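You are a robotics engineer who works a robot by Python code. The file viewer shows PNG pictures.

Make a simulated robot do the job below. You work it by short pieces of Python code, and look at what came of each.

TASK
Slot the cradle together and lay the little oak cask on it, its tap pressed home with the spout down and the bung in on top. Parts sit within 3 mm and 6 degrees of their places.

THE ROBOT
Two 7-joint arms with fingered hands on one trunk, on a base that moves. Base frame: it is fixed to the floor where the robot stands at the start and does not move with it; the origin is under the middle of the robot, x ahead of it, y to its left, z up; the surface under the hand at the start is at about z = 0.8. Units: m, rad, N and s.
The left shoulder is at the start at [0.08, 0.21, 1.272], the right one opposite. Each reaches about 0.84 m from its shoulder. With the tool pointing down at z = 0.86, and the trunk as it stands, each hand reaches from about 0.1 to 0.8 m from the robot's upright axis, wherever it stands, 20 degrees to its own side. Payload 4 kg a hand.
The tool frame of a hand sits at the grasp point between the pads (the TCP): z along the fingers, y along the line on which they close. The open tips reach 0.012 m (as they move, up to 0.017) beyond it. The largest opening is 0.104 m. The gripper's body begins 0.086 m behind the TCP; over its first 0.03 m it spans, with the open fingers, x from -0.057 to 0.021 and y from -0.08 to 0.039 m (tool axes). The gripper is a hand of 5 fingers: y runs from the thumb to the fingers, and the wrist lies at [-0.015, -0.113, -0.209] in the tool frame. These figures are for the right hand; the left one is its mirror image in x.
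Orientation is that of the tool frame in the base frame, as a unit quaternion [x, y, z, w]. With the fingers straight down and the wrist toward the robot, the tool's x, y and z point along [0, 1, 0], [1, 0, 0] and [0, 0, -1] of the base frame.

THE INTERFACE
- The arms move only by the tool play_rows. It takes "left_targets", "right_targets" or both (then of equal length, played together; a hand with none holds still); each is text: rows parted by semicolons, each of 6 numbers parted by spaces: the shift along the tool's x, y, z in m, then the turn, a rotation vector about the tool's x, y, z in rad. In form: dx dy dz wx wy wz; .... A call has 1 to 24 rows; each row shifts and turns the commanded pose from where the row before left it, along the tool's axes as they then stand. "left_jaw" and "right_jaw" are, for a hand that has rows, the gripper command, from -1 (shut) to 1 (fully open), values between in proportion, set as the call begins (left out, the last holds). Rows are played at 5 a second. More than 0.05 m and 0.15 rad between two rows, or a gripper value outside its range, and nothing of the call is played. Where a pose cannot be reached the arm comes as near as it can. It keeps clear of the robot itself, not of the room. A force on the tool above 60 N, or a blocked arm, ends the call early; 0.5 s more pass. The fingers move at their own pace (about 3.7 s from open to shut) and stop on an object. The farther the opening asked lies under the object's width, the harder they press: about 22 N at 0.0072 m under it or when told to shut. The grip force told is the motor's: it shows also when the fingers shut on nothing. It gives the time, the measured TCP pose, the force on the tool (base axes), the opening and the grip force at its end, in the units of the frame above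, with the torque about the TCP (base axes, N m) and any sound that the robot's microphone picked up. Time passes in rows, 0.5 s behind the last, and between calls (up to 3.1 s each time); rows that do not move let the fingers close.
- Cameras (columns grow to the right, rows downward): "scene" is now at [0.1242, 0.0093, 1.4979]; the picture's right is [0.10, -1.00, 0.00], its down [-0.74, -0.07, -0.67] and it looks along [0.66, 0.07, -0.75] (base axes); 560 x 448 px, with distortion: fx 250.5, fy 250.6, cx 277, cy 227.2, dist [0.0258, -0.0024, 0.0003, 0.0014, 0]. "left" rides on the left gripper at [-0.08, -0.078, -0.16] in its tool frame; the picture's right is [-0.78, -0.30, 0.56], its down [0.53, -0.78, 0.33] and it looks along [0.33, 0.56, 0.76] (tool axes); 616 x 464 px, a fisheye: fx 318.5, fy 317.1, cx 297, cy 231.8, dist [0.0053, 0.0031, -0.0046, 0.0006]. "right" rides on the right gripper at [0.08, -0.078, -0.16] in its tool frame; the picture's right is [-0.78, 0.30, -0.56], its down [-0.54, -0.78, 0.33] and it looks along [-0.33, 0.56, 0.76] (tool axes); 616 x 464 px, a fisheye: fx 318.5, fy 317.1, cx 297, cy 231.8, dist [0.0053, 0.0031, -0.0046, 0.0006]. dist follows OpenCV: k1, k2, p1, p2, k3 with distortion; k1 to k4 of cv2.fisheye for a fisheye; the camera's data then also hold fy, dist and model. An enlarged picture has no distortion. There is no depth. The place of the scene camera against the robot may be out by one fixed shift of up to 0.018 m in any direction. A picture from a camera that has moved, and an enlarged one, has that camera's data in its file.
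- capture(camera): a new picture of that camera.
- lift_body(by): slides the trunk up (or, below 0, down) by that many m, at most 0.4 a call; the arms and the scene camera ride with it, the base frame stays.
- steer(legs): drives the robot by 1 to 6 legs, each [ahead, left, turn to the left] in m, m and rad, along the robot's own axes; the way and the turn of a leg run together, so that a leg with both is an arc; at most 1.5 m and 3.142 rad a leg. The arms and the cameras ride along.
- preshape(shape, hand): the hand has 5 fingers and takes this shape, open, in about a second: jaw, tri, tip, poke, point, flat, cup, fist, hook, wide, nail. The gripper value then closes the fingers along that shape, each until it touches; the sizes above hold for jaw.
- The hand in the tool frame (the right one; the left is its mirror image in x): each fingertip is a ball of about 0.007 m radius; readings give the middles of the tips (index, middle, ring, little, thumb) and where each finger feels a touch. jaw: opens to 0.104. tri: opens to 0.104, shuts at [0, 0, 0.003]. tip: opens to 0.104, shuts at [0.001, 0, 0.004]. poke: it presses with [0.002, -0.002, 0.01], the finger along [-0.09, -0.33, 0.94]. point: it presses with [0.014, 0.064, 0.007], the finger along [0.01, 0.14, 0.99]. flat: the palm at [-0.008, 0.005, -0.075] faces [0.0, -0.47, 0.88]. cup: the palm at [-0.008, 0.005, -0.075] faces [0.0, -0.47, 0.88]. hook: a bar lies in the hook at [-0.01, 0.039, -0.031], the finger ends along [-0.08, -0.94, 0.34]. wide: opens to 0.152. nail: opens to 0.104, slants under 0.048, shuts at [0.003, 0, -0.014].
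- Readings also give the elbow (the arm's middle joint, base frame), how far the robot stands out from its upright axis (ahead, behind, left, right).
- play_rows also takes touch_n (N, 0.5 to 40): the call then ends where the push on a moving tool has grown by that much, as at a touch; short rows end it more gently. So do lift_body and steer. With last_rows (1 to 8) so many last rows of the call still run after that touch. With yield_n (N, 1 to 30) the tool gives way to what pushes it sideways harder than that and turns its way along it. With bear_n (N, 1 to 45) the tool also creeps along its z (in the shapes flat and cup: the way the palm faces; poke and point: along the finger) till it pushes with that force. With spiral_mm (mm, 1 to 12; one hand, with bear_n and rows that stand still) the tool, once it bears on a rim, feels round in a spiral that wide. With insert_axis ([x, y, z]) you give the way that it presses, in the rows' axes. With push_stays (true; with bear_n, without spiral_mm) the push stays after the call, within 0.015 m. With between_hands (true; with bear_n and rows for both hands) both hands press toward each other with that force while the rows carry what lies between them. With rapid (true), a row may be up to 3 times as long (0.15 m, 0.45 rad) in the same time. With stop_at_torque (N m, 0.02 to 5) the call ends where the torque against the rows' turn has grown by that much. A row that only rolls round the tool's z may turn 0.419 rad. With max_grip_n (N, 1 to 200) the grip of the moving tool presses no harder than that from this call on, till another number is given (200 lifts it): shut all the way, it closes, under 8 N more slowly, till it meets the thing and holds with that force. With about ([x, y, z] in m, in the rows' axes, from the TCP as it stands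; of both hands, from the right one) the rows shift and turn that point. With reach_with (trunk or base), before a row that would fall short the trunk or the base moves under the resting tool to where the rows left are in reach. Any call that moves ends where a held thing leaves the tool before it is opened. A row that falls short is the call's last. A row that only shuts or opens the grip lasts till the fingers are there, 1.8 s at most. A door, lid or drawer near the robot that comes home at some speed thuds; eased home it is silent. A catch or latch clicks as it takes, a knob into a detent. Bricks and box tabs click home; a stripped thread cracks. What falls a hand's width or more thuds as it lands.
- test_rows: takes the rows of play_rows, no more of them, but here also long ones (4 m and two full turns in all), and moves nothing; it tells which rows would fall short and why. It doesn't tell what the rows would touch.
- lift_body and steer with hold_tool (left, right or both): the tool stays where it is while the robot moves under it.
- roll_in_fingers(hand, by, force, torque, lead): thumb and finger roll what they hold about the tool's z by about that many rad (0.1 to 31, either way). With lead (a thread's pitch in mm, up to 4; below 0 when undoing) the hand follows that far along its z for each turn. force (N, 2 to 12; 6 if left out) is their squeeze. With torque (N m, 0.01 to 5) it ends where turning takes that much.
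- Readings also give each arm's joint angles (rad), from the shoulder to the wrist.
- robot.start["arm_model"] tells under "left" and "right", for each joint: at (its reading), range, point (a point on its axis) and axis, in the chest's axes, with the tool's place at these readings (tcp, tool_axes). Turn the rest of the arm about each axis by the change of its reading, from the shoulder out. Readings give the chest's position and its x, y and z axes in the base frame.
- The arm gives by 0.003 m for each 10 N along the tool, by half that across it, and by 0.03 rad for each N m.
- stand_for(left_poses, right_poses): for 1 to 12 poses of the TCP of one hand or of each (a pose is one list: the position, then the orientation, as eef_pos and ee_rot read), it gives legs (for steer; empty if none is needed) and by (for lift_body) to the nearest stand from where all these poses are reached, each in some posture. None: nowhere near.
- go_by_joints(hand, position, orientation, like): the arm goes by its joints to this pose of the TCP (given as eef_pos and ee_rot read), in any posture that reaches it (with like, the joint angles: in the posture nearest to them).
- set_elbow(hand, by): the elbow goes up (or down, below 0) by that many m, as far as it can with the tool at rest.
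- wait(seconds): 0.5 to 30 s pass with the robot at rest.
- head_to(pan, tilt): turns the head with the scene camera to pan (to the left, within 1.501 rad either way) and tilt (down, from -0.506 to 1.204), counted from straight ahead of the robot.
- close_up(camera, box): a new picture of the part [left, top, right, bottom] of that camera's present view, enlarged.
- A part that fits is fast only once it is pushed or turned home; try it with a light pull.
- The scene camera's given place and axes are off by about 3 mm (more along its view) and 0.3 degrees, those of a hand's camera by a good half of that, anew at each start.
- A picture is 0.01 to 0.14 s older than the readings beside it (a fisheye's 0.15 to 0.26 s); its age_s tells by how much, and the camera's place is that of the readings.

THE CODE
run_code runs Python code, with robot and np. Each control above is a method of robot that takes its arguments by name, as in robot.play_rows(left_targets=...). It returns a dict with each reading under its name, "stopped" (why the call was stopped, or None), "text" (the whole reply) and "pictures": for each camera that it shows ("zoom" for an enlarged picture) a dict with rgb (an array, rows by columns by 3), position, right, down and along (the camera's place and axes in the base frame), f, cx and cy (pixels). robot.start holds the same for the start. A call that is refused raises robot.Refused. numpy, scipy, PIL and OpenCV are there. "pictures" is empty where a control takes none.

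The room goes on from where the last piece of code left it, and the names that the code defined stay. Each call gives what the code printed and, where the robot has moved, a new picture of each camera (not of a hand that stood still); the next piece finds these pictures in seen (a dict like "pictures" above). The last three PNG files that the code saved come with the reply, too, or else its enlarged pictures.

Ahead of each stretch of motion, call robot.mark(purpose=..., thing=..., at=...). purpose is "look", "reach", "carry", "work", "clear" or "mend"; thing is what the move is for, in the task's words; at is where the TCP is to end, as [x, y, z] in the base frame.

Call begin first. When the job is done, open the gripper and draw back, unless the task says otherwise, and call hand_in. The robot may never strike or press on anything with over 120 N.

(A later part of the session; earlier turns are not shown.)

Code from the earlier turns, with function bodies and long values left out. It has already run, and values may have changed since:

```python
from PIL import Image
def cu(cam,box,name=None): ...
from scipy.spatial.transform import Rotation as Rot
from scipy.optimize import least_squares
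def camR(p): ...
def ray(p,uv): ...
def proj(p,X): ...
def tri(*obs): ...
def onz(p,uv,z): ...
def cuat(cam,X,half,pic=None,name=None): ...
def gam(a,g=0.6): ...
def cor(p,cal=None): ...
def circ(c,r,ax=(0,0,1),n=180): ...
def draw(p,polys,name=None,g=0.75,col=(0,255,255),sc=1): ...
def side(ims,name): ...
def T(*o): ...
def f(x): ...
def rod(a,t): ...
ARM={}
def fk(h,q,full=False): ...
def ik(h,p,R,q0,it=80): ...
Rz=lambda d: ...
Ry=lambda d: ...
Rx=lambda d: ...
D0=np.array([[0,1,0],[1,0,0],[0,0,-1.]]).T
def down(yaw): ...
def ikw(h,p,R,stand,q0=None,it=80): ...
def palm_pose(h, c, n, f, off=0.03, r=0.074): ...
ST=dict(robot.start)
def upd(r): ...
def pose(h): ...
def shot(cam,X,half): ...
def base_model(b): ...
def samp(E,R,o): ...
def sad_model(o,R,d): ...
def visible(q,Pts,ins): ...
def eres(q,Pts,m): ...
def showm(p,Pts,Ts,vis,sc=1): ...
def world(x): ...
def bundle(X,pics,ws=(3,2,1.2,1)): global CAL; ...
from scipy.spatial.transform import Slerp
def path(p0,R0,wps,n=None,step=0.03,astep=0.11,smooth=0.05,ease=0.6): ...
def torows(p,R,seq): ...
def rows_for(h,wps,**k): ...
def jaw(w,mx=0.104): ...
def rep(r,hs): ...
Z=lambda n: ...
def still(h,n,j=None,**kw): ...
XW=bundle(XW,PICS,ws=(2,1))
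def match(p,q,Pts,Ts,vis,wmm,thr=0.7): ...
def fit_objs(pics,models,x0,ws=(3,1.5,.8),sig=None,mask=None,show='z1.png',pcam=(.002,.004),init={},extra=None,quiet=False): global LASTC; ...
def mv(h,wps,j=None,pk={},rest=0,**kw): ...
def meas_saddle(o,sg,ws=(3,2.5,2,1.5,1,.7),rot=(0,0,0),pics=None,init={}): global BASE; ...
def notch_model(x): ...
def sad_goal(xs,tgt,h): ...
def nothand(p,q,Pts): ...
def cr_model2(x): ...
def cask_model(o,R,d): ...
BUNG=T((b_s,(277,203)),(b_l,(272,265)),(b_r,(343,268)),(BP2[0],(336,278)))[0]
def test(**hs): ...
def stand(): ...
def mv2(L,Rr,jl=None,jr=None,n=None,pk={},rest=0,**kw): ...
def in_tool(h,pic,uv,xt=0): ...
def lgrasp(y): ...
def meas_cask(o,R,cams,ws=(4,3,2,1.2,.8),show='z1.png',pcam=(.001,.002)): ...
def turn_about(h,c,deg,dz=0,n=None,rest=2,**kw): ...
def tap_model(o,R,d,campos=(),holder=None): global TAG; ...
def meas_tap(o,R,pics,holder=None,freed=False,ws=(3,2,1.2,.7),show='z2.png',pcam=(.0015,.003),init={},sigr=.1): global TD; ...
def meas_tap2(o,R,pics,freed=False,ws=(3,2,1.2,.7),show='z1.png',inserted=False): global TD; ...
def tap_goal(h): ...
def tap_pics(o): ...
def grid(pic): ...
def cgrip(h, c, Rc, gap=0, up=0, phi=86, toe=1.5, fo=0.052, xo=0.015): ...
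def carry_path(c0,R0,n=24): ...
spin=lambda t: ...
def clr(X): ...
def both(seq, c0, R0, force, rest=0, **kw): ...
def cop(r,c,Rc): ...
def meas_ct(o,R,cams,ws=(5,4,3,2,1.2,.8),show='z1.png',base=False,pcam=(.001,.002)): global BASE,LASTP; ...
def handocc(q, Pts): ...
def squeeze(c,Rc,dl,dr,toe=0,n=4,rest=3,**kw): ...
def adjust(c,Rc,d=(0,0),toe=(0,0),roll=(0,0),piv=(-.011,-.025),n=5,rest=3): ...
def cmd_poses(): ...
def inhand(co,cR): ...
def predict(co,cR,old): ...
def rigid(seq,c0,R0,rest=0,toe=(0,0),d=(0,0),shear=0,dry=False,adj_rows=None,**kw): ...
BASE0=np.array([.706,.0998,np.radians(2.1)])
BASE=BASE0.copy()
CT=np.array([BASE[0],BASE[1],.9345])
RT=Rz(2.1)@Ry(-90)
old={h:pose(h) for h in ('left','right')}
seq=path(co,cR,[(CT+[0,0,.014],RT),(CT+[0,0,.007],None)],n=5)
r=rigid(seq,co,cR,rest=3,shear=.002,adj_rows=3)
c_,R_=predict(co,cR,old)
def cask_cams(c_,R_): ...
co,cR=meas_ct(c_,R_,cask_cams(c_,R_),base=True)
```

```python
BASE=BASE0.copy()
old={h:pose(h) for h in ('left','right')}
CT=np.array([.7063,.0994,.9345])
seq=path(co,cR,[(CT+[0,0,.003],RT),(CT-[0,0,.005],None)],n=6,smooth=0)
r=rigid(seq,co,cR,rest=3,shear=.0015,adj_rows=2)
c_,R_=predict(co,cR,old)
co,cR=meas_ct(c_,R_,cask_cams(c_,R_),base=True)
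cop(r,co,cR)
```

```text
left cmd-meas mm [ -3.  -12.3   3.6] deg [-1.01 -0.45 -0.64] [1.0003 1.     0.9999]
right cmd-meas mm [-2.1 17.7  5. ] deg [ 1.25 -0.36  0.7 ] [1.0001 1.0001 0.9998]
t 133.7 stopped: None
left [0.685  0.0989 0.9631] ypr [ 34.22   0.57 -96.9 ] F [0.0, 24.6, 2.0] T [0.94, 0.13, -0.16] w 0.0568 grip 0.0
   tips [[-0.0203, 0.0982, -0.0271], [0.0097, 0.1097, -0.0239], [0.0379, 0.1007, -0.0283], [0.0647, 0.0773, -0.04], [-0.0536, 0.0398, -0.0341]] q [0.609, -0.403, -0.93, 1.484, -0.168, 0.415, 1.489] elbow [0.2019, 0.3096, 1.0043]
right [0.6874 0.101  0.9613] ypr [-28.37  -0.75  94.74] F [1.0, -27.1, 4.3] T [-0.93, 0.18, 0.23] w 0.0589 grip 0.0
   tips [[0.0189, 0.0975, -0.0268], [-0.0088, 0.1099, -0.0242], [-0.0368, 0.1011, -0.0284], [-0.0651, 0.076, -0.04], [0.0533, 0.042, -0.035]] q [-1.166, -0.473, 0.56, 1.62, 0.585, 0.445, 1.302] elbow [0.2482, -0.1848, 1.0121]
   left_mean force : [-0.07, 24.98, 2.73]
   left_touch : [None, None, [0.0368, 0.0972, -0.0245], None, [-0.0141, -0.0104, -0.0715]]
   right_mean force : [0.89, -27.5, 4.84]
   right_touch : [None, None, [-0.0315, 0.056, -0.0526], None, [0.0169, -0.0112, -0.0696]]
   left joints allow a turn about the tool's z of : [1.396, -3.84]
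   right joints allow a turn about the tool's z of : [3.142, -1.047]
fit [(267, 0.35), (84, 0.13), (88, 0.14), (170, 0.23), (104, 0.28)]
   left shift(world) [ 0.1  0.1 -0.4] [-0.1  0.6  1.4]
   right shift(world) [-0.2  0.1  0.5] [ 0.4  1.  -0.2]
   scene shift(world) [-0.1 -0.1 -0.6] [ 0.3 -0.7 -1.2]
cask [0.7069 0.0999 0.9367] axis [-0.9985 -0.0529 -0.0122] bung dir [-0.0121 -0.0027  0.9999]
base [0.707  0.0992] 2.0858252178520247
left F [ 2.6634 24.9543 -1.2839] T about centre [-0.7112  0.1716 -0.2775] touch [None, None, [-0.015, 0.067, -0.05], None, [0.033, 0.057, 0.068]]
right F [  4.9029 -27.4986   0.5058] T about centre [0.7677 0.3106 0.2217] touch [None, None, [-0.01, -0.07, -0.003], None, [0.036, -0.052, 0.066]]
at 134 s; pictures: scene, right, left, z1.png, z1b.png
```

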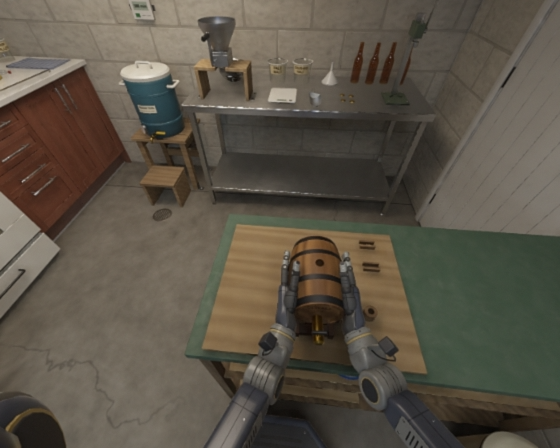

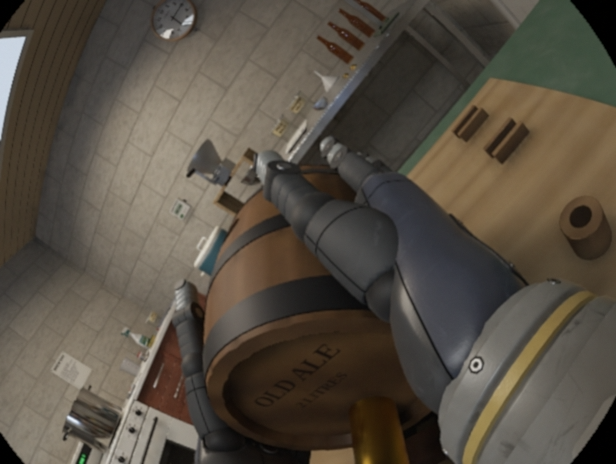

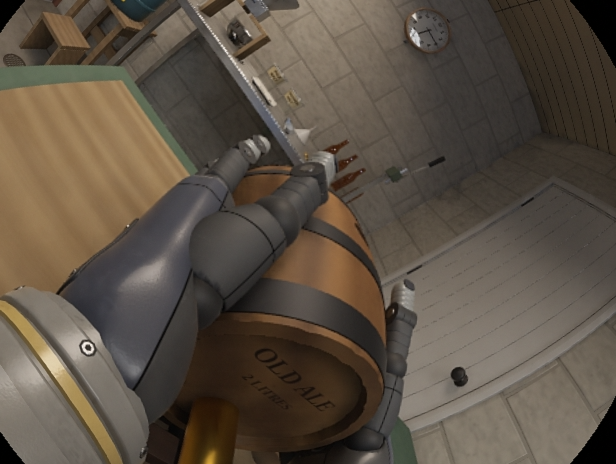

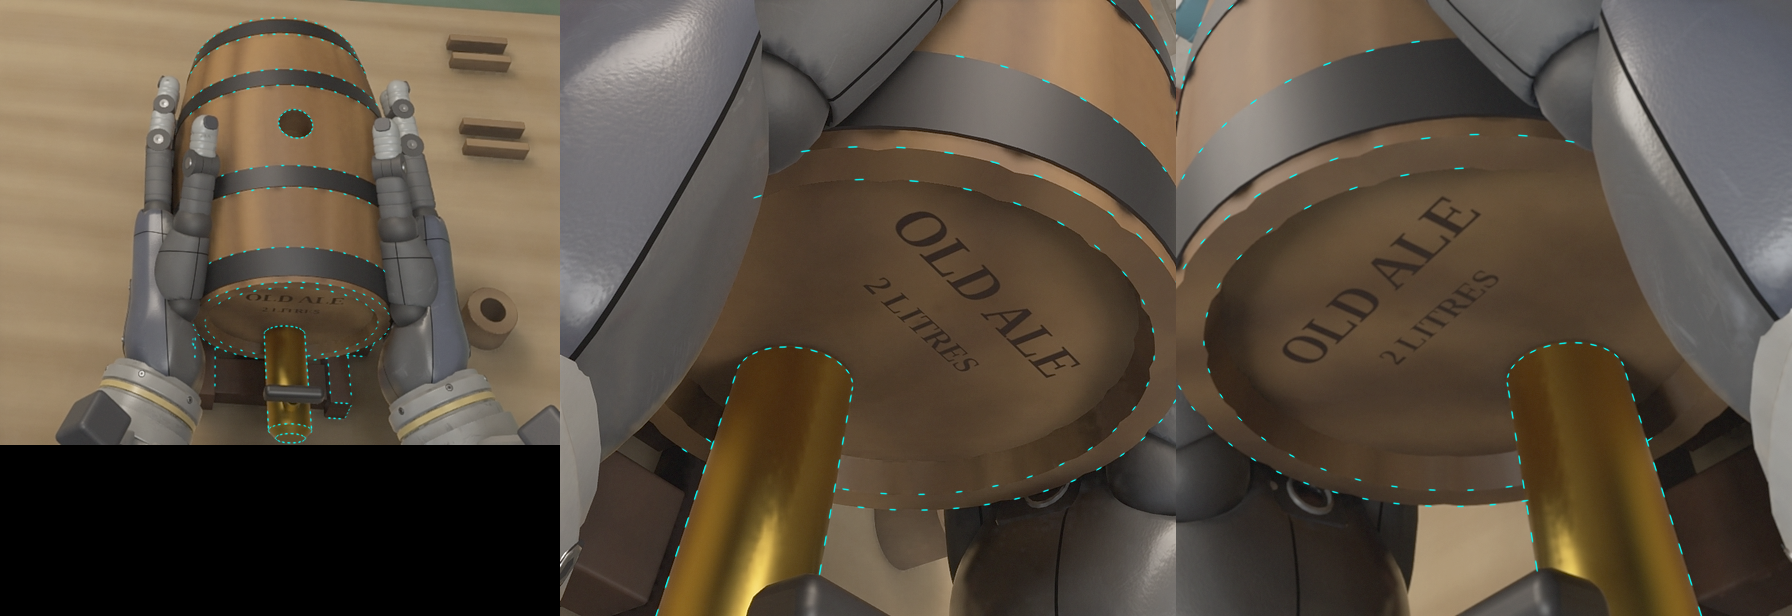

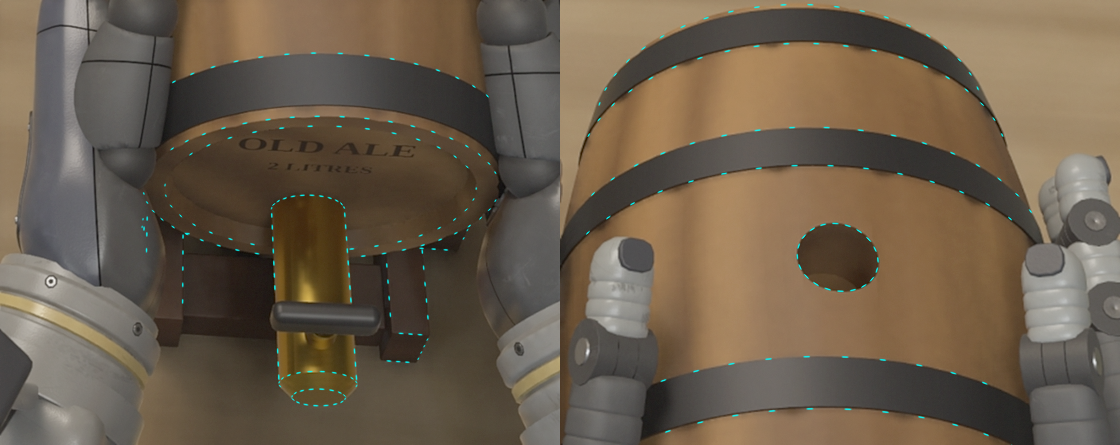

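```python
robot.mark(purpose='clear',thing='oak cask',at=(pose('right')[0]+[0,-.06,.01]).tolist())
CM=cmd_poses();a={}
out=[.002,.005,.009,.013,.018,.026,.040,.058,.074,.082];up=[.001,.002,.002,.002,.002,.002,.003,.006,.010,.012]
for h,sg in (('left',1),('right',-1)):
    p,R=CM[h];a[h+'_targets']=torows(p,R,[(p+sg*o_*Rz(2.1)@[0,1,0]+[0,0,u_],R) for o_,u_ in zip(out,up)])+'; '+Z(2)
r=upd(robot.play_rows(**a));rep(r,['left','right'])
BASE=BASE0.copy()
co,cR=meas_ct(co,cR,[('scene',co+[-.03,0,-.02],72),('left',co+[-.06,.03,-.03],105),('right',co+[-.06,-.03,-.03],105),('scene',[.62,.1,.86],40),('scene',co+[0,0,.07],30)],base=True)
print('cask in cradle frame mm',(Rz(-np.degrees(BASE[2]))@(co-[BASE[0],BASE[1],XW[3]]))*1000,np.degrees(Rot.from_matrix(cR@(Rz(np.degrees(BASE[2]))@Ry(-90)).T).as_rotvec()))
```

```text
left cmd-meas mm [ -4.2 -11.7  -1.2] deg [-1.6  -0.08 -0.69] [1.0002 1.     0.9997]
right cmd-meas mm [-2.2 17.8 -0.5] deg [ 1.34 -0.05  0.81] [1.0001 0.9999 0.9998]
t 137.0 stopped: None
left [0.6788 0.1701 0.974 ] ypr [ 33.64   1.51 -98.35] F [1.0, -0.3, 0.1] T [0.03, -0.01, -0.01] w 0.0569 grip 0.1
   tips [[-0.0203, 0.0982, -0.0271], [0.0097, 0.1097, -0.0239], [0.0381, 0.1001, -0.0271], [0.0647, 0.0773, -0.04], [-0.054, 0.0409, -0.0346]] q [0.202, -0.396, -0.45, 1.62, -0.326, 0.412, 1.822] elbow [0.187, 0.3514, 1.0012]
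right [0.6882 0.0374 0.9741] ypr [-27.69  -0.16  96.06] F [-0.8, 0.5, -0.5] T [0.04, -0.02, -0.04] w 0.0588 grip 0.0
   tips [[0.0189, 0.0975, -0.0268], [-0.0088, 0.1099, -0.0242], [-0.038, 0.1014, -0.0284], [-0.0651, 0.076, -0.04], [0.0545, 0.0396, -0.0349]] q [-1.281, -0.661, 0.696, 1.634, 0.562, 0.524, 1.529] elbow [0.2522, -0.2335, 1.0464]
   left_mean force : [-0.12, -0.09, -0.01]
   right_mean force : [-0.02, -0.2, -0.1]
   left joints allow a turn about the tool's z of : [5.061, -3.142]
   right joints allow a turn about the tool's z of : [1.047, -1.222]
fit [(405, 0.46), (135, 0.15), (125, 0.17), (244, 0.27), (120, 0.27)]
   left shift(world) [-0.2  0.4 -0.3] [-0.7 -0.1  2. ]
   right shift(world) [-0.  -1.  -0.2] [-1.2  2.  -0.7]
   scene shift(world) [ 0.2  0.5 -1.1] [ 0.4  0.3 -1.1]
cask [0.7068 0.1008 0.9356] axis [-0.9984 -0.0559 -0.006 ] bung dir [-0.0058 -0.0033  1.    ]
base [0.7062 0.1006] 2.2184840490044766
cask in cradle frame mm [  0.6656   0.126  124.5254] [ 0.1868 -0.3362  0.9874]
at 137 s; pictures: scene, right, left, z1.png, z1b.png
```

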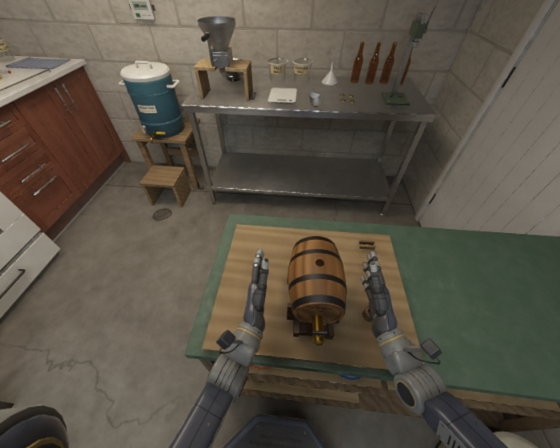

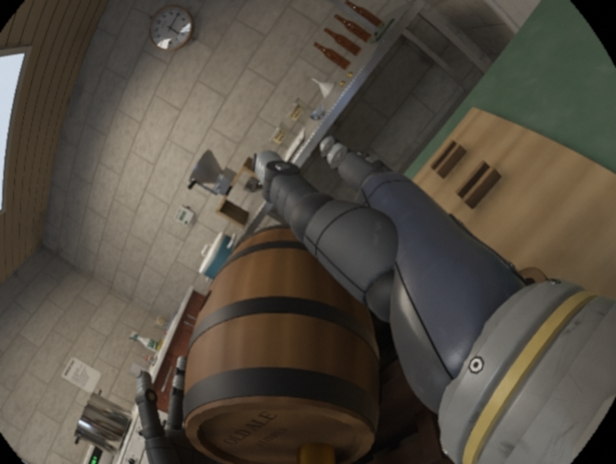

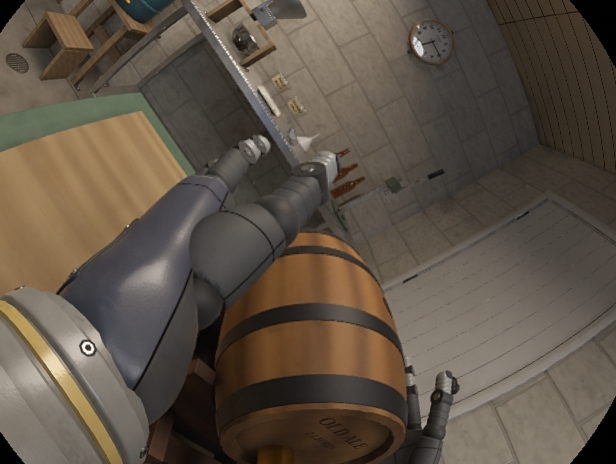

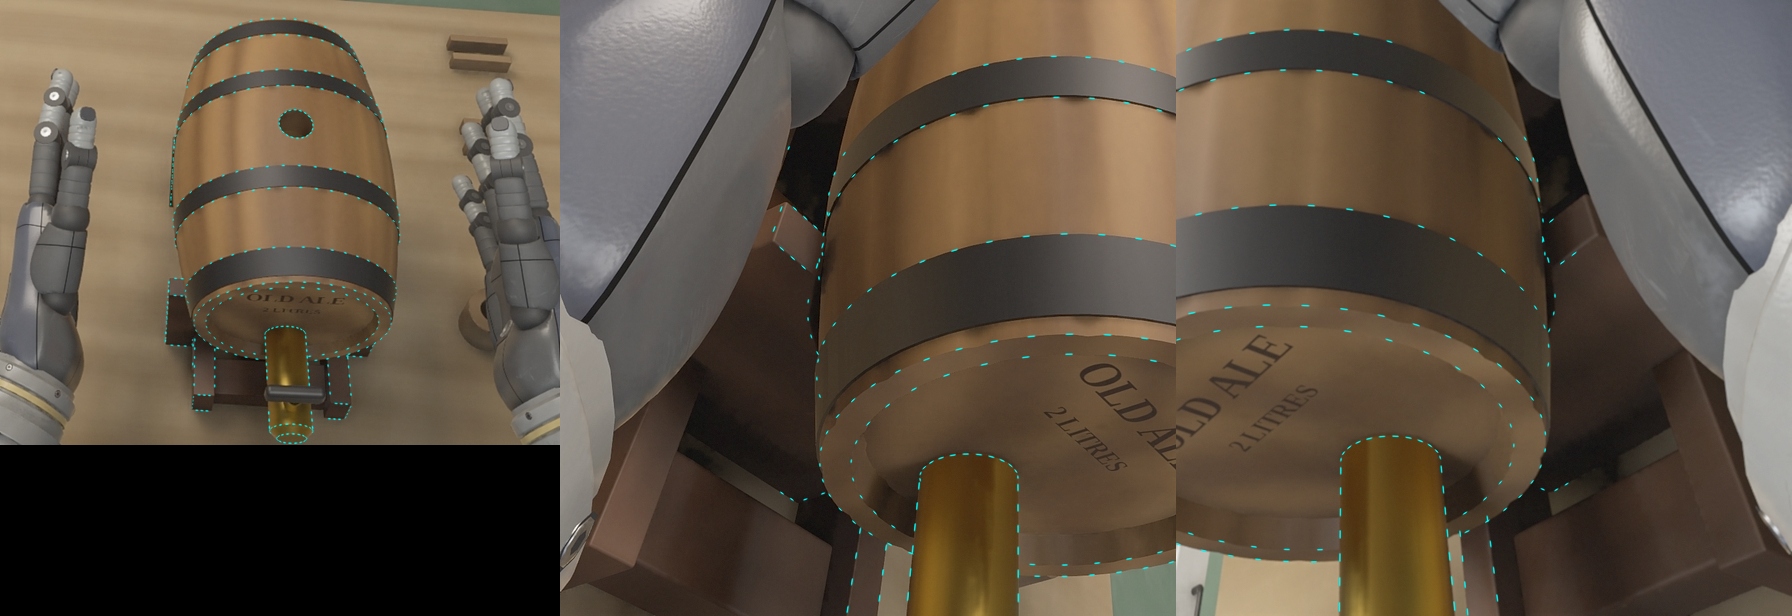

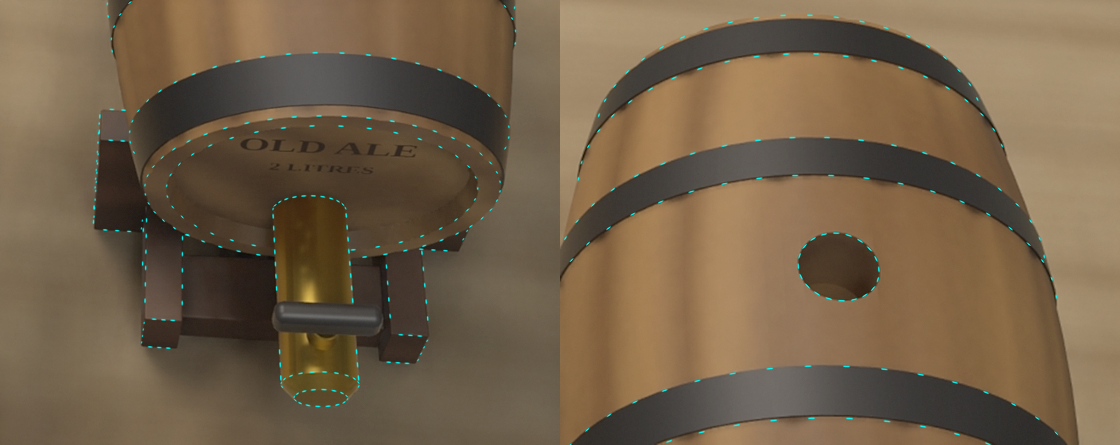

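```python
CO=co.copy();CR=cR.copy()
def clr(X):
    u=(X-CO)@CR;r=np.hypot(u[:,0],u[:,1]);z=np.clip(u[:,2],-.095,.095)
    d1=np.hypot(np.maximum(0,r-(.073-.015*(z/.095)**2)),u[:,2]-z)
    d2=np.hypot(np.maximum(0,np.hypot(u[:,0]+.032,u[:,1])-.032),u[:,2]-np.clip(u[:,2],0,.151))
    return np.minimum(d1,d2)
def hand_balls(h,w=.104):
    m=1 if h=='right' else -1
    B=[(.009,w/2+.007,.004,.008),(-.009,w/2+.007,.004,.008),(0,-w/2-.007,.003,.009),(.012,.06,-.04,.012),(-.012,.06,-.04,.012),(.008,.025,-.08,.02),(-.04,.02,-.06,.02),(0,-.035,-.06,.02),(-.015,-.06,-.135,.04),(-.015,-.113,-.209,.06),(.08,-.078,-.16,.027)]
    B=np.array(B);B[:,0]*=m;return B
def path_clr(h,seq,w=.104):
    B=hand_balls(h,w);return [int(1000*(clr(B[:,:3]@R_.T+p_)-B[:,3]).min()) for p_,R_ in seq]
p,R=pose('right');RB=down(95)
sl=Slerp([0,1],Rot.from_matrix([R,RB]))
RA=[(np.array([.745,-.03,1.01]),sl(.25).as_matrix())]
RBW=[(np.array([.85,-.005,.985]),sl(.8).as_matrix()),(BUNG+[.003,-.015,.095],RB),(BUNG+[0,0,.035],None,1.5)]
s1=path(p,R,RA);s2=path(*RA[0],RBW)
print(path_clr('right',s1),path_clr('right',s2+[(BUNG,RB)],.06))
HP=np.array([.76,.10,1.115])
RH=np.array([[-1,0,0],[0,0,1],[0,1,0.]]).T;LH=np.array([[0,0,-1],[1,0,0],[0,-1,0.]]).T
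RC=[(BUNG+[0,0,.06],None,1.5),(BUNG+[0,-.005,.2],Rx(25)@down(92)),(HP,RH)]
s3=path(BUNG,RB,RC);print(path_clr('right',s3,.02))
LP=HP+[0,.09,0]
sL=path(*pose('left'),[(pose('left')[0]+[.02,.02,.06],None),(LP,LH)]);print(path_clr('left',sL))
test(right=s1[1::2]+s2[1::2]+[s2[-1],(BUNG,RB)]+s3[1::2][:9]+[(HP,RH)])
n=4
test(right=[RA[0],(BUNG+[0,0,.1],RB),(HP,RH),(HP,RH),(HP,RH)],left=[(LP,LH)]*3+[(HP+[0,.05,0],LH),(HP+[0,.024,0],LH)]);
```

```text
[-9, -8, 3, 16, 30, 45, 54] [58, 58, 59, 60, 62, 64, 64, 59, 56, 53, 50, 49, 46, 41, 40, 42, 40, 39, 36, 35, 35, 35, 33]
[34, 34, 35, 35, 38, 46, 47, 57, 64, 61, 59, 59, 62, 67, 71, 75, 73, 70, 68]
[-3, 17, 39, 53, 67, 80, 95, 108, 117]
Traceback (most recent call last):
  File "code75", line 26, in <module>
    test(right=s1[1::2]+s2[1::2]+[s2[-1],(BUNG,RB)]+s3[1::2][:9]+[(HP,RH)])
    ~~~~^^^^^^^^^^^^^^^^^^^^^^^^^^^^^^^^^^^^^^^^^^^^^^^^^^^^^^^^^^^^^^^^^^^
  File "code43", line 9, in test
    r=robot.test_rows(**a);print(r['text']);return r
Refused: the rows must be a list of 1 to 24 entries
at 137 s; pictures: none, as the robot has not moved
```

```python
test(right=s1[2::2]+s2[2::3]+[s2[-1],(BUNG,RB)]+s3[2::3]+[(HP,RH)])
test(right=[RA[0],(BUNG+[0,0,.1],RB),(HP,RH),(HP,RH),(HP,RH)],left=[(LP,LH)]*3+[(HP+[0,.05,0],LH),(HP+[0,.024,0],LH)]);
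```

```text
right hand would fall short: row 11, 12 (row 11: joint 4 at its end (1 is at the shoulder); short by 0.01 m and 0.0 rad; another posture of the arm reaches the last pose; with reach_with the robot looks for a place from which the rows are in reach)
right fingertips at the last pose, as now bent (base frame): [[0.741, 0.073, 1.212], [0.769, 0.076, 1.224], [0.798, 0.072, 1.215], [0.825, 0.06, 1.19], [0.706, 0.065, 1.154]]
left hand would fall short: row 1, 2, 3, 4, 5 (row 1: joint 1, 7 at its end (1 is at the shoulder); short by 0.044 m and 0.157 rad; another posture of the arm reaches the last pose; with reach_with the robot looks for a place from which the rows are in reach)
left fingertips at the last pose, as now bent (base frame): [[0.857, 0.15, 1.135], [0.869, 0.146, 1.106], [0.859, 0.15, 1.077], [0.836, 0.162, 1.05], [0.799, 0.157, 1.169]]
right fingertips at the last pose, as now bent (base frame): [[0.741, 0.073, 1.212], [0.769, 0.076, 1.224], [0.798, 0.072, 1.215], [0.825, 0.06, 1.19], [0.706, 0.065, 1.154]]
at 137 s; pictures: scene
```

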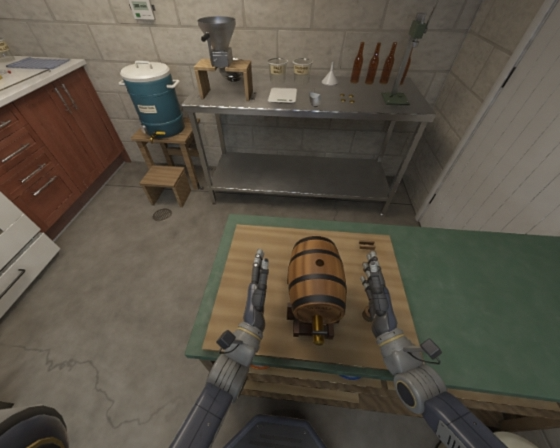

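```python
def tq(**hs):
    a={h+'_targets':torows(*pose(h),s) for h,s in hs.items()}
    t=robot.test_rows(**a)['text'].split('\n')[0];print('   ',t[:200]);return 'every row' in t
for yaw,tilt in ((88,0),(84,0),(80,0),(90,4),(86,3)):
    RB=Ry(-tilt)@down(yaw);sl=Slerp([0,1],Rot.from_matrix([R,RB]))
    RA=[(np.array([.745,-.03,1.01]),sl(.25).as_matrix())]
    RBW=[(np.array([.85,-.005,.985]),sl(.8).as_matrix()),(BUNG+[.003,-.015,.095],RB),(BUNG+[0,0,.035],None,1.5)]
    s1=path(p,R,RA);s2=path(*RA[0],RBW)+[(BUNG-[0,0,.004],RB)]
    print(yaw,tilt,min(path_clr('right',s2,.05)),ikw('right',BUNG,RB,stand()))
    tq(right=s1[2::2]+s2[2::3]+s2[-2:])
pl,Rl=pose('left')
for nm,W in {'a':[(pl+[.02,.02,.06],None),(np.array([.76,.2,1.1]),Ry(15)@Rl),(LP,LH)],'b':[(pl+[.02,.02,.06],Ry(15)@Rl),(np.array([.74,.2,1.09]),Ry(30)@Rl),(LP,LH)],'c':[(pl+[.02,.04,.06],None),(np.array([.78,.23,1.115]),None),(LP,LH)]}.items():
    sL=path(pl,Rl,W,n=16);print(nm,min(path_clr('left',sL[3:])))
    tq(left=sL+[(HP+[0,.024,0],LH),(CO+[0,0,.16],down(0)),(CO+[0,0,.08],down(0))])
```

```text
88 0 20 (array([-0.0605,  1.2345, -0.3692,  0.0349,  1.0776, -1.209 , -1.7785]), np.float64(0.05790028175036378), np.float64(0.0))
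    right hand would fall short: row 12 (row 12: joint 4 at its end (1 is at the shoulder); short by 0.008 m and 0.0 rad; the last pose is in reach with the trunk moved by -0.05 m; with reach_with the rob
84 0 14 (array([-0.0219,  1.1413, -0.3943,  0.1073,  1.0647, -1.2096, -1.6409]), np.float64(3.2825540916171186e-11), np.float64(0.07239086339337719))
    every row is in reach
80 0 8 (array([ 0.013 ,  1.0653, -0.4208,  0.2629,  1.0502, -1.2006, -1.5149]), np.float64(2.590076363507677e-15), np.float64(0.22794494580841335))
    every row is in reach
90 4 17 (array([-0.0066,  1.1119, -0.4388,  0.1721,  1.0941, -1.2285, -1.7348]), np.float64(4.6594321539977e-13), np.float64(0.13722917916885222))
    every row is in reach
86 3 12 (array([ 0.012 ,  1.0745, -0.4425,  0.247 ,  1.081 , -1.2163, -1.6376]), np.float64(6.464442288059213e-15), np.float64(0.21204885886562364))
    every row is in reach
a 41
    every row is in reach
b 52
    every row is in reach
c 47
    every row is in reach
at 137 s; pictures: scene
```

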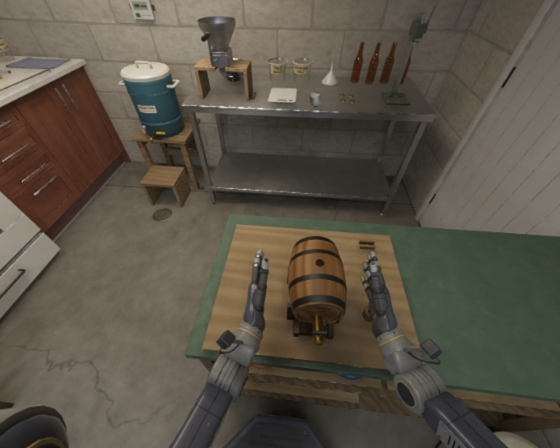

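```python
p,R=pose('right');RB=down(95);sl=Slerp([0,1],Rot.from_matrix([R,RB]))
RA=[(p+[.01,-.03,.015],None),(np.array([.755,-.03,1.015]),sl(.25).as_matrix())]
RBW=[(np.array([.845,.0,1.0]),sl(.75).as_matrix()),(BUNG+[0,0,.125],RB)]
LA=[(pl+[.015,.025,.05],Ry(10)@Rl),(np.array([.74,.205,1.09]),Ry(22)@Rl)];LB=[(LP,LH)]
s1=path(p,R,RA,n=8);s2=path(*RA[-1],RBW,n=16);l1=path(pl,Rl,LA,n=8);l2=path(*LA[-1],LB,n=16)
print(path_clr('right',s1+s2,.07))
assert tq(left=l1+l2,right=s1+s2)
robot.mark(purpose='reach',thing='bung',at=(BUNG-[0,0,.001]).tolist())
r=mv2(LA,RA,n=8)
upd(robot.preshape(shape='tri',hand='right'));upd(robot.preshape(shape='tri',hand='left'))
r=mv2(LB,RBW,jl=jaw(.056),jr=jaw(.04))
r=upd(robot.lift_body(by=-.088,hold_tool='left'));rep(r,['left','right'])
r=upd(robot.wait(seconds=.5))
bp3=shot('right',BUNG-[0,0,.01],45);Image.fromarray(gam(bp3['rgb'],.6)).save('z1.png')
```

```text
[-7, 10, 18, 26, 35, 44, 53, 60, 60, 60, 61, 63, 66, 69, 64, 60, 57, 54, 47, 41, 41, 42, 44, 43]
    every row is in reach
t 139.1 stopped: None
left [0.7393 0.2027 1.0904] ypr [ 35.91  19.57 -85.31] F [0.0, 0.8, -0.2] T [-0.01, 0.01, -0.02] w 0.0569 grip 0.0
   tips [[-0.0203, 0.0982, -0.0271], [0.0097, 0.1097, -0.0239], [0.0381, 0.1001, -0.0271], [0.0647, 0.0773, -0.04], [-0.054, 0.0409, -0.0346]] q [-0.627, -0.065, 0.342, 2.112, 0.093, -0.747, 1.74] elbow [0.2821, 0.3861, 0.9706]
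right [ 0.756  -0.0318  1.0125] ypr [ -1.62 -20.93  77.22] F [0.0, -0.1, 0.7] T [-0.02, 0.0, -0.01] w 0.0588 grip 0.0
   tips [[0.0189, 0.0975, -0.0268], [-0.0088, 0.1099, -0.0242], [-0.038, 0.1014, -0.0284], [-0.0651, 0.076, -0.04], [0.0545, 0.0396, -0.0349]] q [-1.834, -1.049, 1.185, 1.306, 0.124, 0.815, 1.993] elbow [0.3673, -0.3071, 1.1294]
   left joints allow a turn about the tool's z of : [1.745, -1.92]
   right joints allow a turn about the tool's z of : [0.349, -0.175]
t 142.2 stopped: None
left [0.7412 0.2022 1.0931] ypr [ 31.28  17.38 -86.96] F [-0.4, -0.6, -0.7] T [0.02, -0.03, 0.01] w 0.0556 grip 0.0
   tips [[-0.009, 0.0352, 0.0043], [0.0089, 0.0344, 0.004], [0.0256, -0.0079, -0.0545], [0.0369, -0.0085, -0.0618], [-0.0003, -0.0356, 0.0038]] q [-0.607, -0.056, 0.389, 2.079, 0.302, -0.7, 1.529] elbow [0.2824, 0.3841, 0.9736]
right [ 0.7639 -0.0269  1.0105] ypr [  4.42 -23.75  72.5 ] F [0.1, 0.1, 0.2] T [0.01, -0.03, 0.01] w 0.0448 grip 3.5
   tips [[0.0092, 0.027, 0.0042], [-0.0092, 0.0292, 0.0035], [-0.0249, -0.0075, -0.0549], [-0.0358, -0.0088, -0.0621], [0.0, -0.0316, 0.0031]] q [-1.857, -0.827, 1.553, 1.232, -0.496, 0.929, 2.311] elbow [0.3606, -0.2677, 1.071]
   right hand out of reach, approached as far as the arm can : row 3 (row 3: joint 1 at its end (1 is at the shoulder); short by 0.007 m and 0.105 rad)
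   left joints allow a turn about the tool's z of : [0.349, -2.094]
   right joints allow a turn about the tool's z of : [0.524, 0.0]
t 144.0 stopped: None
left [0.741  0.2018 1.0946] ypr [ 31.41  17.34 -86.83] F [-0.2, -0.2, 0.5] T [-0.03, -0.02, -0.05] w 0.0554 grip 0.1
   tips [[-0.009, 0.0352, 0.0043], [0.0089, 0.0344, 0.004], [0.0256, -0.0079, -0.0545], [0.0369, -0.0085, -0.0618], [-0.0003, -0.0356, 0.0038]] q [-0.611, 0.225, 0.442, 2.217, 0.227, -1.107, 1.536] elbow [0.3523, 0.3363, 0.8863]
right [ 0.763  -0.0274  0.9233] ypr [  4.42 -23.75  72.5 ] F [0.2, 0.9, -0.2] T [-0.04, 0.0, -0.01] w 0.0408 grip 0.1
   tips [[0.0092, 0.027, 0.0042], [-0.0085, 0.0275, 0.0028], [-0.0249, -0.0075, -0.0549], [-0.0356, -0.0088, -0.062], [0.0007, -0.0275, 0.0023]] q [-1.855, -0.829, 1.553, 1.234, -0.496, 0.929, 2.313] elbow [0.3586, -0.2685, 0.9831]
at 144 s; pictures: scene, right, left, z1.png
```

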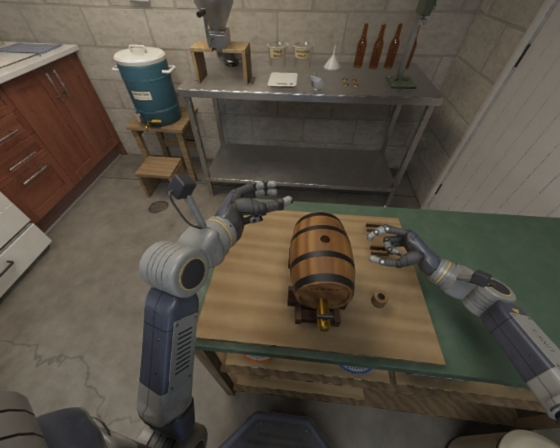

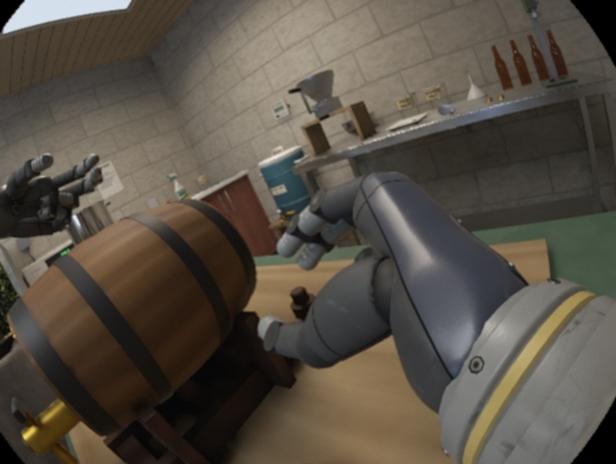

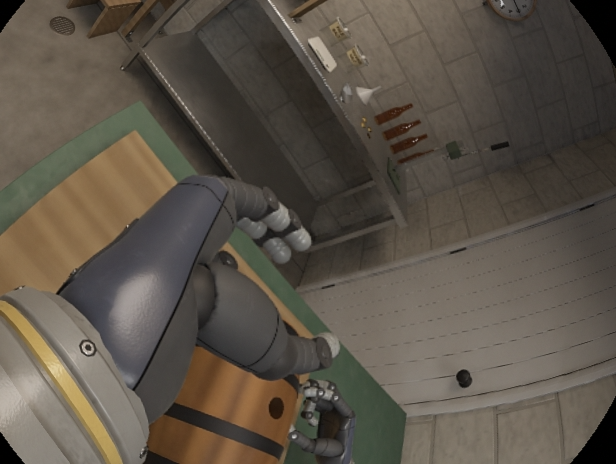

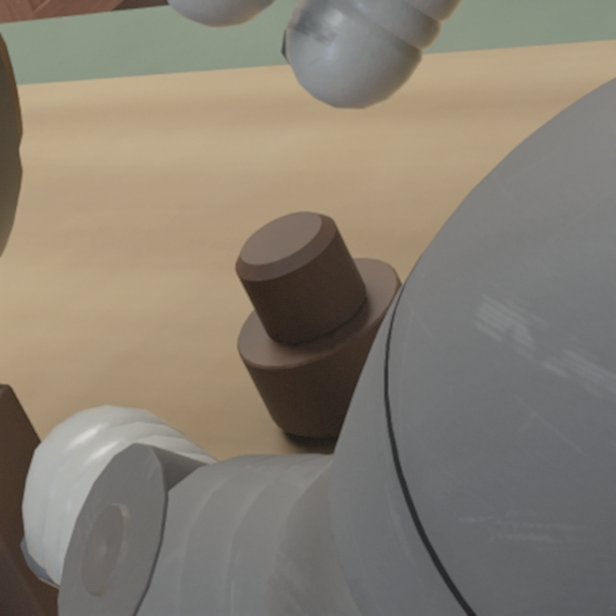

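```python
def world_fk(h,q):
    p_,R_,pts,_=fk(h,q,True);Rc=np.array(ST['chest axes']).T;c=np.array(ST['chest position'])
    return c+Rc@p_,Rc@R_,pts@Rc.T+c
q0=np.array(ST['right_joint angles'])
for tgt_,Rt in ((BUNG+[0,-.03,.17],down(90)),(np.array([.84,-.02,1.05]),down(60))):
  for seed in ([.1,1.1,-.5,.6,1.1,-1.4,-1.6],[-.6,1.2,.8,.7,-.1,-1.6,-1.2]):
    q1,e,mg=ikw('right',tgt_,Rt,stand(),seed);print(q1.round(2),round(e,3),round(mg,2))
    for t in np.linspace(0,1,9):
        p_,R_,pts=world_fk('right',q0+(q1-q0)*t);B=hand_balls('right',.04);X=B[:,:3]@R_.T+p_
        print('   ',p_.round(2),'cask',int(1000*(clr(X)-B[:,3]).min()),'low',(X[:,2]-B[:,3]).min().round(3),'elbow',pts[3].round(2))
```

```text
[ 0.24  1.49 -1.02  0.55  1.68 -1.6  -1.27] 0.0 0.41
    [ 0.76 -0.03  0.93] cask 51 low 0.864 elbow [ 0.36 -0.27  0.98]
    [ 0.75 -0.03  0.77] cask 125 low 0.733 elbow [ 0.3  -0.21  0.93]
    [0.71 0.06 0.65] cask 82 low 0.625 elbow [ 0.28 -0.13  0.9 ]
    [0.69 0.21 0.62] cask 68 low 0.596 elbow [ 0.3  -0.05  0.88]
    [0.71 0.34 0.68] cask 27 low 0.657 elbow [0.37 0.01 0.9 ]
    [0.75 0.39 0.78] cask -32 low 0.764 elbow [0.45 0.03 0.93]
    [0.8  0.35 0.87] cask -25 low 0.855 elbow [0.53 0.   0.99]
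    [0.85 0.23 0.94] cask 39 low 0.924 elbow [ 0.59 -0.06  1.06]
    [0.87 0.06 1.01] cask 49 low 1.0 elbow [ 0.6  -0.14  1.15]
[-0.22  1.48  0.98  0.55 -0.35 -1.88 -1.63] 0.0 0.12
    [ 0.76 -0.03  0.93] cask 51 low 0.864 elbow [ 0.36 -0.27  0.98]
    [ 0.79 -0.09  0.79] cask 149 low 0.766 elbow [ 0.31 -0.21  0.93]
    [ 0.77 -0.1   0.66] cask 132 low 0.637 elbow [ 0.29 -0.13  0.9 ]
    [ 0.72 -0.05  0.56] cask 133 low 0.547 elbow [ 0.3  -0.04  0.89]
    [0.71 0.04 0.54] cask 69 low 0.525 elbow [0.35 0.04 0.9 ]
    [0.73 0.13 0.6 ] cask -20 low 0.576 elbow [0.41 0.08 0.94]
    [0.79 0.16 0.71] cask -60 low 0.691 elbow [0.49 0.1  0.99]
    [0.84 0.14 0.86] cask 11 low 0.841 elbow [0.56 0.08 1.07]
    [0.87 0.06 1.01] cask 49 low 1.0 elbow [0.6  0.03 1.15]
[ 0.63  1.46 -1.08  1.09  1.62 -1.43 -0.63] 0.0 0.58
    [ 0.76 -0.03  0.93] cask 51 low 0.864 elbow [ 0.36 -0.27  0.98]
    [ 0.75 -0.03  0.81] cask 97 low 0.748 elbow [ 0.29 -0.21  0.93]
    [0.74 0.04 0.73] cask 63 low 0.686 elbow [ 0.27 -0.13  0.9 ]
    [0.77 0.16 0.73] cask -25 low 0.691 elbow [ 0.3  -0.05  0.88]
    [0.83 0.26 0.83] cask -60 low 0.783 elbow [ 0.37 -0.    0.89]
    [0.87 0.29 0.95] cask -60 low 0.917 elbow [ 0.46 -0.01  0.93]
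    [0.89 0.25 1.04] cask 57 low 1.014 elbow [ 0.54 -0.06  0.98]
    [0.88 0.15 1.06] cask 70 low 1.035 elbow [ 0.57 -0.15  1.06]
    [ 0.84 -0.02  1.05] cask 89 low 1.037 elbow [ 0.54 -0.24  1.14]
[-0.4   1.8   1.66  1.09 -1.17 -1.69 -1.69] 0.0 0.32
    [ 0.76 -0.03  0.93] cask 51 low 0.864 elbow [ 0.36 -0.27  0.98]
    [ 0.8  -0.07  0.83] cask 129 low 0.786 elbow [ 0.31 -0.2   0.92]
    [ 0.8  -0.1   0.74] cask 91 low 0.71 elbow [ 0.29 -0.1   0.89]
    [ 0.79 -0.09  0.67] cask 77 low 0.643 elbow [ 0.31 -0.    0.89]
    [ 0.77 -0.05  0.64] cask 26 low 0.625 elbow [0.36 0.08 0.92]
    [ 0.78 -0.    0.68] cask -49 low 0.66 elbow [0.43 0.14 0.98]
    [0.81 0.03 0.77] cask -27 low 0.746 elbow [0.5  0.15 1.06]
    [0.83 0.02 0.9 ] cask 27 low 0.878 elbow [0.55 0.13 1.16]
    [ 0.84 -0.02  1.05] cask 89 low 1.037 elbow [0.58 0.08 1.25]
at 144 s; pictures: none, as the robot has not moved
```

```python
p,R=pose('right');WR=np.array([-.015,-.113,-.209]);print(p+R@WR,ST['chest position'])
ypr=lambda y,p_,r_:Rot.from_euler('ZYX',[y,p_,r_],degrees=True).as_matrix()@D0
RB=down(95);cands={}
for w in ([.56,-.17,1.04],[.58,-.14,1.06],[.6,-.18,1.1],[.55,-.12,1.08]):
  for o in ((0,15,65),(5,25,45)):
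    Rw=ypr(*o);pw=np.array(w)-Rw@WR
    s1=path(p,R,[(pw,Rw)],n=8);Rm=Slerp([0,1],Rot.from_matrix([Rw,RB]))(.6).as_matrix()
    W2=[(np.array([.84,-.03,.96]),Rm),(BUNG+[.003,-.012,.085],RB),(BUNG+[0,0,.035],None,1.5)]
    s2=path(pw,Rw,W2,n=15)+[(BUNG-[0,0,.005],RB)]
    print(w,o,pw.round(3),min(path_clr('right',s1+s2,.04)));tq(right=s1+s2)
```

```text
[ 0.6561 -0.2401  0.922 ] [0.2389, 0.1586, 1.1854]
[0.56, -0.17, 1.04] (0, 15, 65) [0.65  0.026 0.939] -8
    right hand would fall short: row 6, 7, 8, 9, 10, 11, 12, 13, 14, 15, 16, 17, 18, 19, 20, 21, 22, 23, 24 (row 6: joint 2, 7 at its end (1 is at the shoulder); short by 0.012 m and 0.07 rad; another pos
[0.56, -0.17, 1.04] (5, 25, 45) [ 0.59  -0.008  0.868] 21
    right hand would fall short: row 5, 6, 7, 8, 9, 10, 11, 12, 13, 14, 15, 16, 17, 18, 19, 20, 21, 22, 23, 24 (row 5: joint 2, 7 at its end (1 is at the shoulder); short by 0.015 m and 0.087 rad; another
[0.58, -0.14, 1.06] (0, 15, 65) [0.67  0.056 0.959] -9
    right hand would fall short: row 6, 7, 8, 9, 10, 11, 12, 13, 14, 15, 16, 17, 18, 19, 20, 21, 22, 23, 24 (row 6: joint 2, 7 at its end (1 is at the shoulder); short by 0.019 m and 0.105 rad; another po
[0.58, -0.14, 1.06] (5, 25, 45) [0.61  0.022 0.888] 1
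    right hand would fall short: row 5, 6, 7, 8, 9, 10, 11, 12, 13, 14, 15, 16, 17, 18, 19, 20, 21, 22, 23, 24 (row 5: joint 2, 7 at its end (1 is at the shoulder); short by 0.021 m and 0.122 rad; another
[0.6, -0.18, 1.1] (0, 15, 65) [0.69  0.016 0.999] 16
    right hand would fall short: row 5, 6, 7, 8, 9, 10, 11, 12, 13, 14, 15, 16, 17, 18, 19, 20, 21, 22, 23, 24 (row 5: joint 2, 7 at its end (1 is at the shoulder); short by 0.008 m and 0.052 rad; another
[0.6, -0.18, 1.1] (5, 25, 45) [ 0.63  -0.018  0.928] 23
    right hand would fall short: row 5, 6, 7, 8, 9, 10, 11, 12, 13, 14, 15, 16, 17, 18, 19, 20, 21, 22, 23, 24 (row 5: joint 2, 7 at its end (1 is at the shoulder); short by 0.02 m and 0.14 rad; another p
[0.55, -0.12, 1.08] (0, 15, 65) [0.64  0.076 0.979] -11
    right hand would fall short: row 5, 6, 7, 8, 9, 10, 11, 12, 13, 14, 15, 16, 17, 18, 19, 20, 21, 22, 23, 24 (row 5: joint 2, 7 at its end (1 is at the shoulder); short by 0.008 m and 0.035 rad; another
[0.55, -0.12, 1.08] (5, 25, 45) [0.58  0.042 0.908] -12
    right hand would fall short: row 5, 6, 7, 8, 9, 10, 11, 12, 13, 14, 15, 16, 17, 18, 19, 20, 21, 22, 23, 24 (row 5: joint 2, 7 at its end (1 is at the shoulder); short by 0.03 m and 0.157 rad; another
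at 144 s; pictures: scene
```

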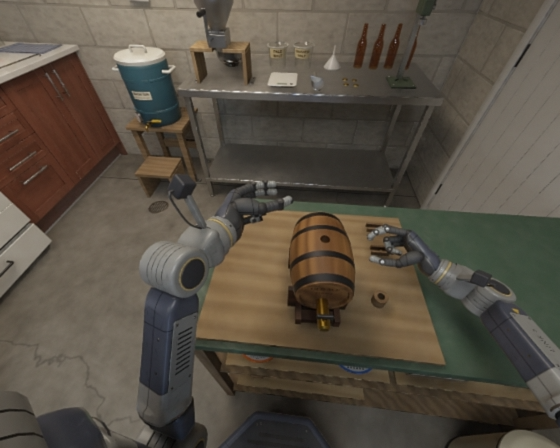

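```python
import time
def lowz(h,seq,w=.04):
    B=hand_balls(h,w);return min(((B[:,:3]@R_.T+p_)[:,2]-B[:,3]).min() for p_,R_ in seq)
def ok(h,seq):
    try:return 'every row' in robot.test_rows(**{h+'_targets':torows(*pose(h),seq)})['text']
    except robot.Refused:return False
rng=np.random.default_rng(0);C=[]
hov=(BUNG+[0,-.02,.11],RB)
for i in range(1500):
    w=rng.uniform([.42,-.4,.92],[.7,-.08,1.3]);o=rng.uniform([-70,-40,-20],[50,60,110]);Rw=ypr(*o);pw=w-Rw@WR
    ang=lambda a,b:Rot.from_matrix(a.T@b).magnitude()
    cost=max(np.linalg.norm(pw-p)/.03,ang(R,Rw)/.11)+max(np.linalg.norm(pw-hov[0])/.03,ang(RB,Rw)/.11)
    if pw[2]>.92:C.append((cost,w,o,pw,Rw))
C.sort(key=lambda c:c[0]);t0=time.time();good=[];nt=0
for cost,w,o,pw,Rw in C[::2]:
    Rm=Slerp([0,1],Rot.from_matrix([Rw,RB]))(.75).as_matrix()
    W2=[(np.array([.85,-.02,max(.98,.3*pw[2]+.7*.98)]),Rm),hov]
    s=path(p,R,[(pw,Rw)],n=9)+path(pw,Rw,W2,n=14)
    if min(path_clr('right',s,.04))<25 or lowz('right',s)<.855:continue
    nt+=1
    if ok('right',s+[(BUNG-[0,0,.005],RB)]):
        good.append((cost,w,o,pw,Rw,W2));print(round(cost,1),w.round(2),o.round(0),pw.round(2))
    if len(good)>=10 or time.time()-t0>70:break
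print(nt,time.time()-t0,cost)
```

```text
112 70.3580117225647 27.417551977198116
at 144 s; pictures: scene
```

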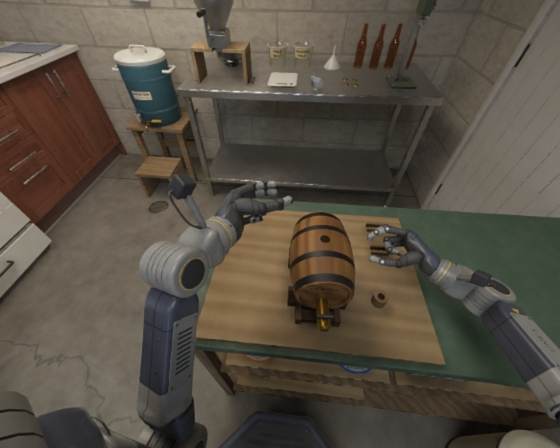

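```python
BB=hand_balls('right',.04);lo,hi=ARM['right']['rg'].T
hovp=BUNG+[0,-.035,.12]
def evalpath(qs,n=8):
    out=[]
    for a,b in zip(qs[:-1],qs[1:]):
        for t in np.arange(1,n+1)/n:out.append(world_fk('right',a+(b-a)*t))
    return out
def resid(x,K):
    qs=[q0]+list(x.reshape(K,7));S=[world_fk('right',q0)]+evalpath(qs,16//K);r=[]
    for (pa,Ra,_),(pb,Rb,pts) in zip(S[:-1],S[1:]):
        X=BB[:,:3]@Rb.T+pb;fa=np.array([pts[3]+(pts[5]-pts[3])*t for t in (0,.5,1)])
        r+=[(pb-pa)*4,(Rb-Ra).ravel()*.4,20*np.maximum(0,.06-(clr(X)-BB[:,3])),20*np.maximum(0,.91-(X[:,2]-BB[:,3])),20*np.maximum(0,.13-clr(fa)),20*np.maximum(0,np.minimum(.92-fa[:,2],fa[:,0]-.42)),[20*max(0,pts[3][1]+.035)]]
    r+=[np.diff(qs,axis=0).ravel()*.06,(S[-1][0]-hovp)*4,(S[-1][1]-RB).ravel()*.25,[3*max(0,.7-qs[-1][1]),3*max(0,-.3-qs[-1][0])]]
    return np.concatenate(r)
best={};t0=time.time()
for K in (2,):
  for qe in ([.2,1.3,-.8,.7,1.4,-1.5,-1.3],[.2,1.3,-.8,.7,-1.74,1.5,1.84]):
    for qm in ([-.3,0,.2,1.9,0,-.8,1.],[-.5,0,.6,2.,-2.,.9,2.2],[-1,0,1.,2.2,.8,-.3,.5]):
        s=least_squares(resid,np.r_[qm,qe],args=(K,),bounds=(np.tile(lo+.15,K),np.tile(hi-.15,K)),max_nfev=30)
        best[s.cost]=s.x.reshape(K,7);print(round(s.cost,3),s.x.round(2),round(time.time()-t0))
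qs=[q0]+list(best[min(best)])
for p_,R_,pts in evalpath(qs,6):
    X=BB[:,:3]@R_.T+p_;print(p_.round(2),Rot.from_matrix(R_@D0.T).as_euler('ZYX',degrees=True).round(0),'cask',int(1000*(clr(X)-BB[:,3]).min()),'low',(X[:,2]-BB[:,3]).min().round(3),'elbow',pts[3].round(2))
```

```text
0.647 [-0.79 -0.88  1.15  2.42  1.03 -0.14  0.17  0.03  0.69  0.34  1.59  0.71 -1.45 -0.9 ] 1
0.515 [-1.18 -1.    1.59  2.2  -1.53  0.65  2.73  0.6   0.67 -0.75  1.75  0.58 -0.99 -0.35] 3
0.642 [-1.33 -0.37  1.72  2.42  0.78 -0.64  0.29  0.72  0.67 -0.76  1.71  1.07 -0.94 -0.76] 4
0.448 [-0.97 -1.    1.17  2.42 -0.24 -0.16  1.36  0.08  0.71  0.47  1.33 -2.03  1.61  1.56] 5
0.481 [-0.75 -0.52  1.83  2.41 -1.31  1.23  2.65  0.51  0.86 -0.4   1.31 -1.72  1.43  1.99] 7
0.448 [-0.97 -1.    1.16  2.42 -0.25 -0.16  1.37  0.08  0.71  0.47  1.33 -2.03  1.61  1.57] 8
[ 0.76 -0.05  0.96] [ -1. -33.  66.] cask 63 low 0.897 elbow [ 0.33 -0.28  0.99]
[ 0.75 -0.06  0.99] [ -5. -41.  59.] cask 79 low 0.927 elbow [ 0.29 -0.29  1.  ]
[ 0.74 -0.07  1.02] [ -8. -48.  51.] cask 98 low 0.956 elbow [ 0.26 -0.29  1.01]
[ 0.72 -0.08  1.05] [-10. -53.  43.] cask 116 low 0.983 elbow [ 0.22 -0.28  1.01]
[ 0.69 -0.09  1.07] [-11. -56.  35.] cask 136 low 1.01 elbow [ 0.19 -0.27  1.02]
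[ 0.66 -0.09  1.09] [-11. -58.  25.] cask 156 low 1.037 elbow [ 0.15 -0.25  1.03]
[ 0.68 -0.11  1.07] [-14. -66.  28.] cask 156 low 0.984 elbow [ 0.16 -0.18  0.97]
[ 0.7  -0.1   1.04] [ -5. -71.  21.] cask 128 low 0.936 elbow [ 0.2  -0.12  0.92]
[ 0.74 -0.06  1.02] [ 22. -74.   1.] cask 89 low 0.91 elbow [ 0.26 -0.06  0.89]
[ 0.79 -0.02  1.01] [ 55. -69. -24.] cask 60 low 0.913 elbow [ 0.34 -0.03  0.89]
[0.83 0.   1.01] [ 73. -57. -33.] cask 57 low 0.951 elbow [ 0.42 -0.03  0.91]
[ 0.85 -0.02  1.01] [ 80. -40. -30.] cask 77 low 0.98 elbow [ 0.5  -0.06  0.95]
at 144 s; pictures: none, as the robot has not moved
```

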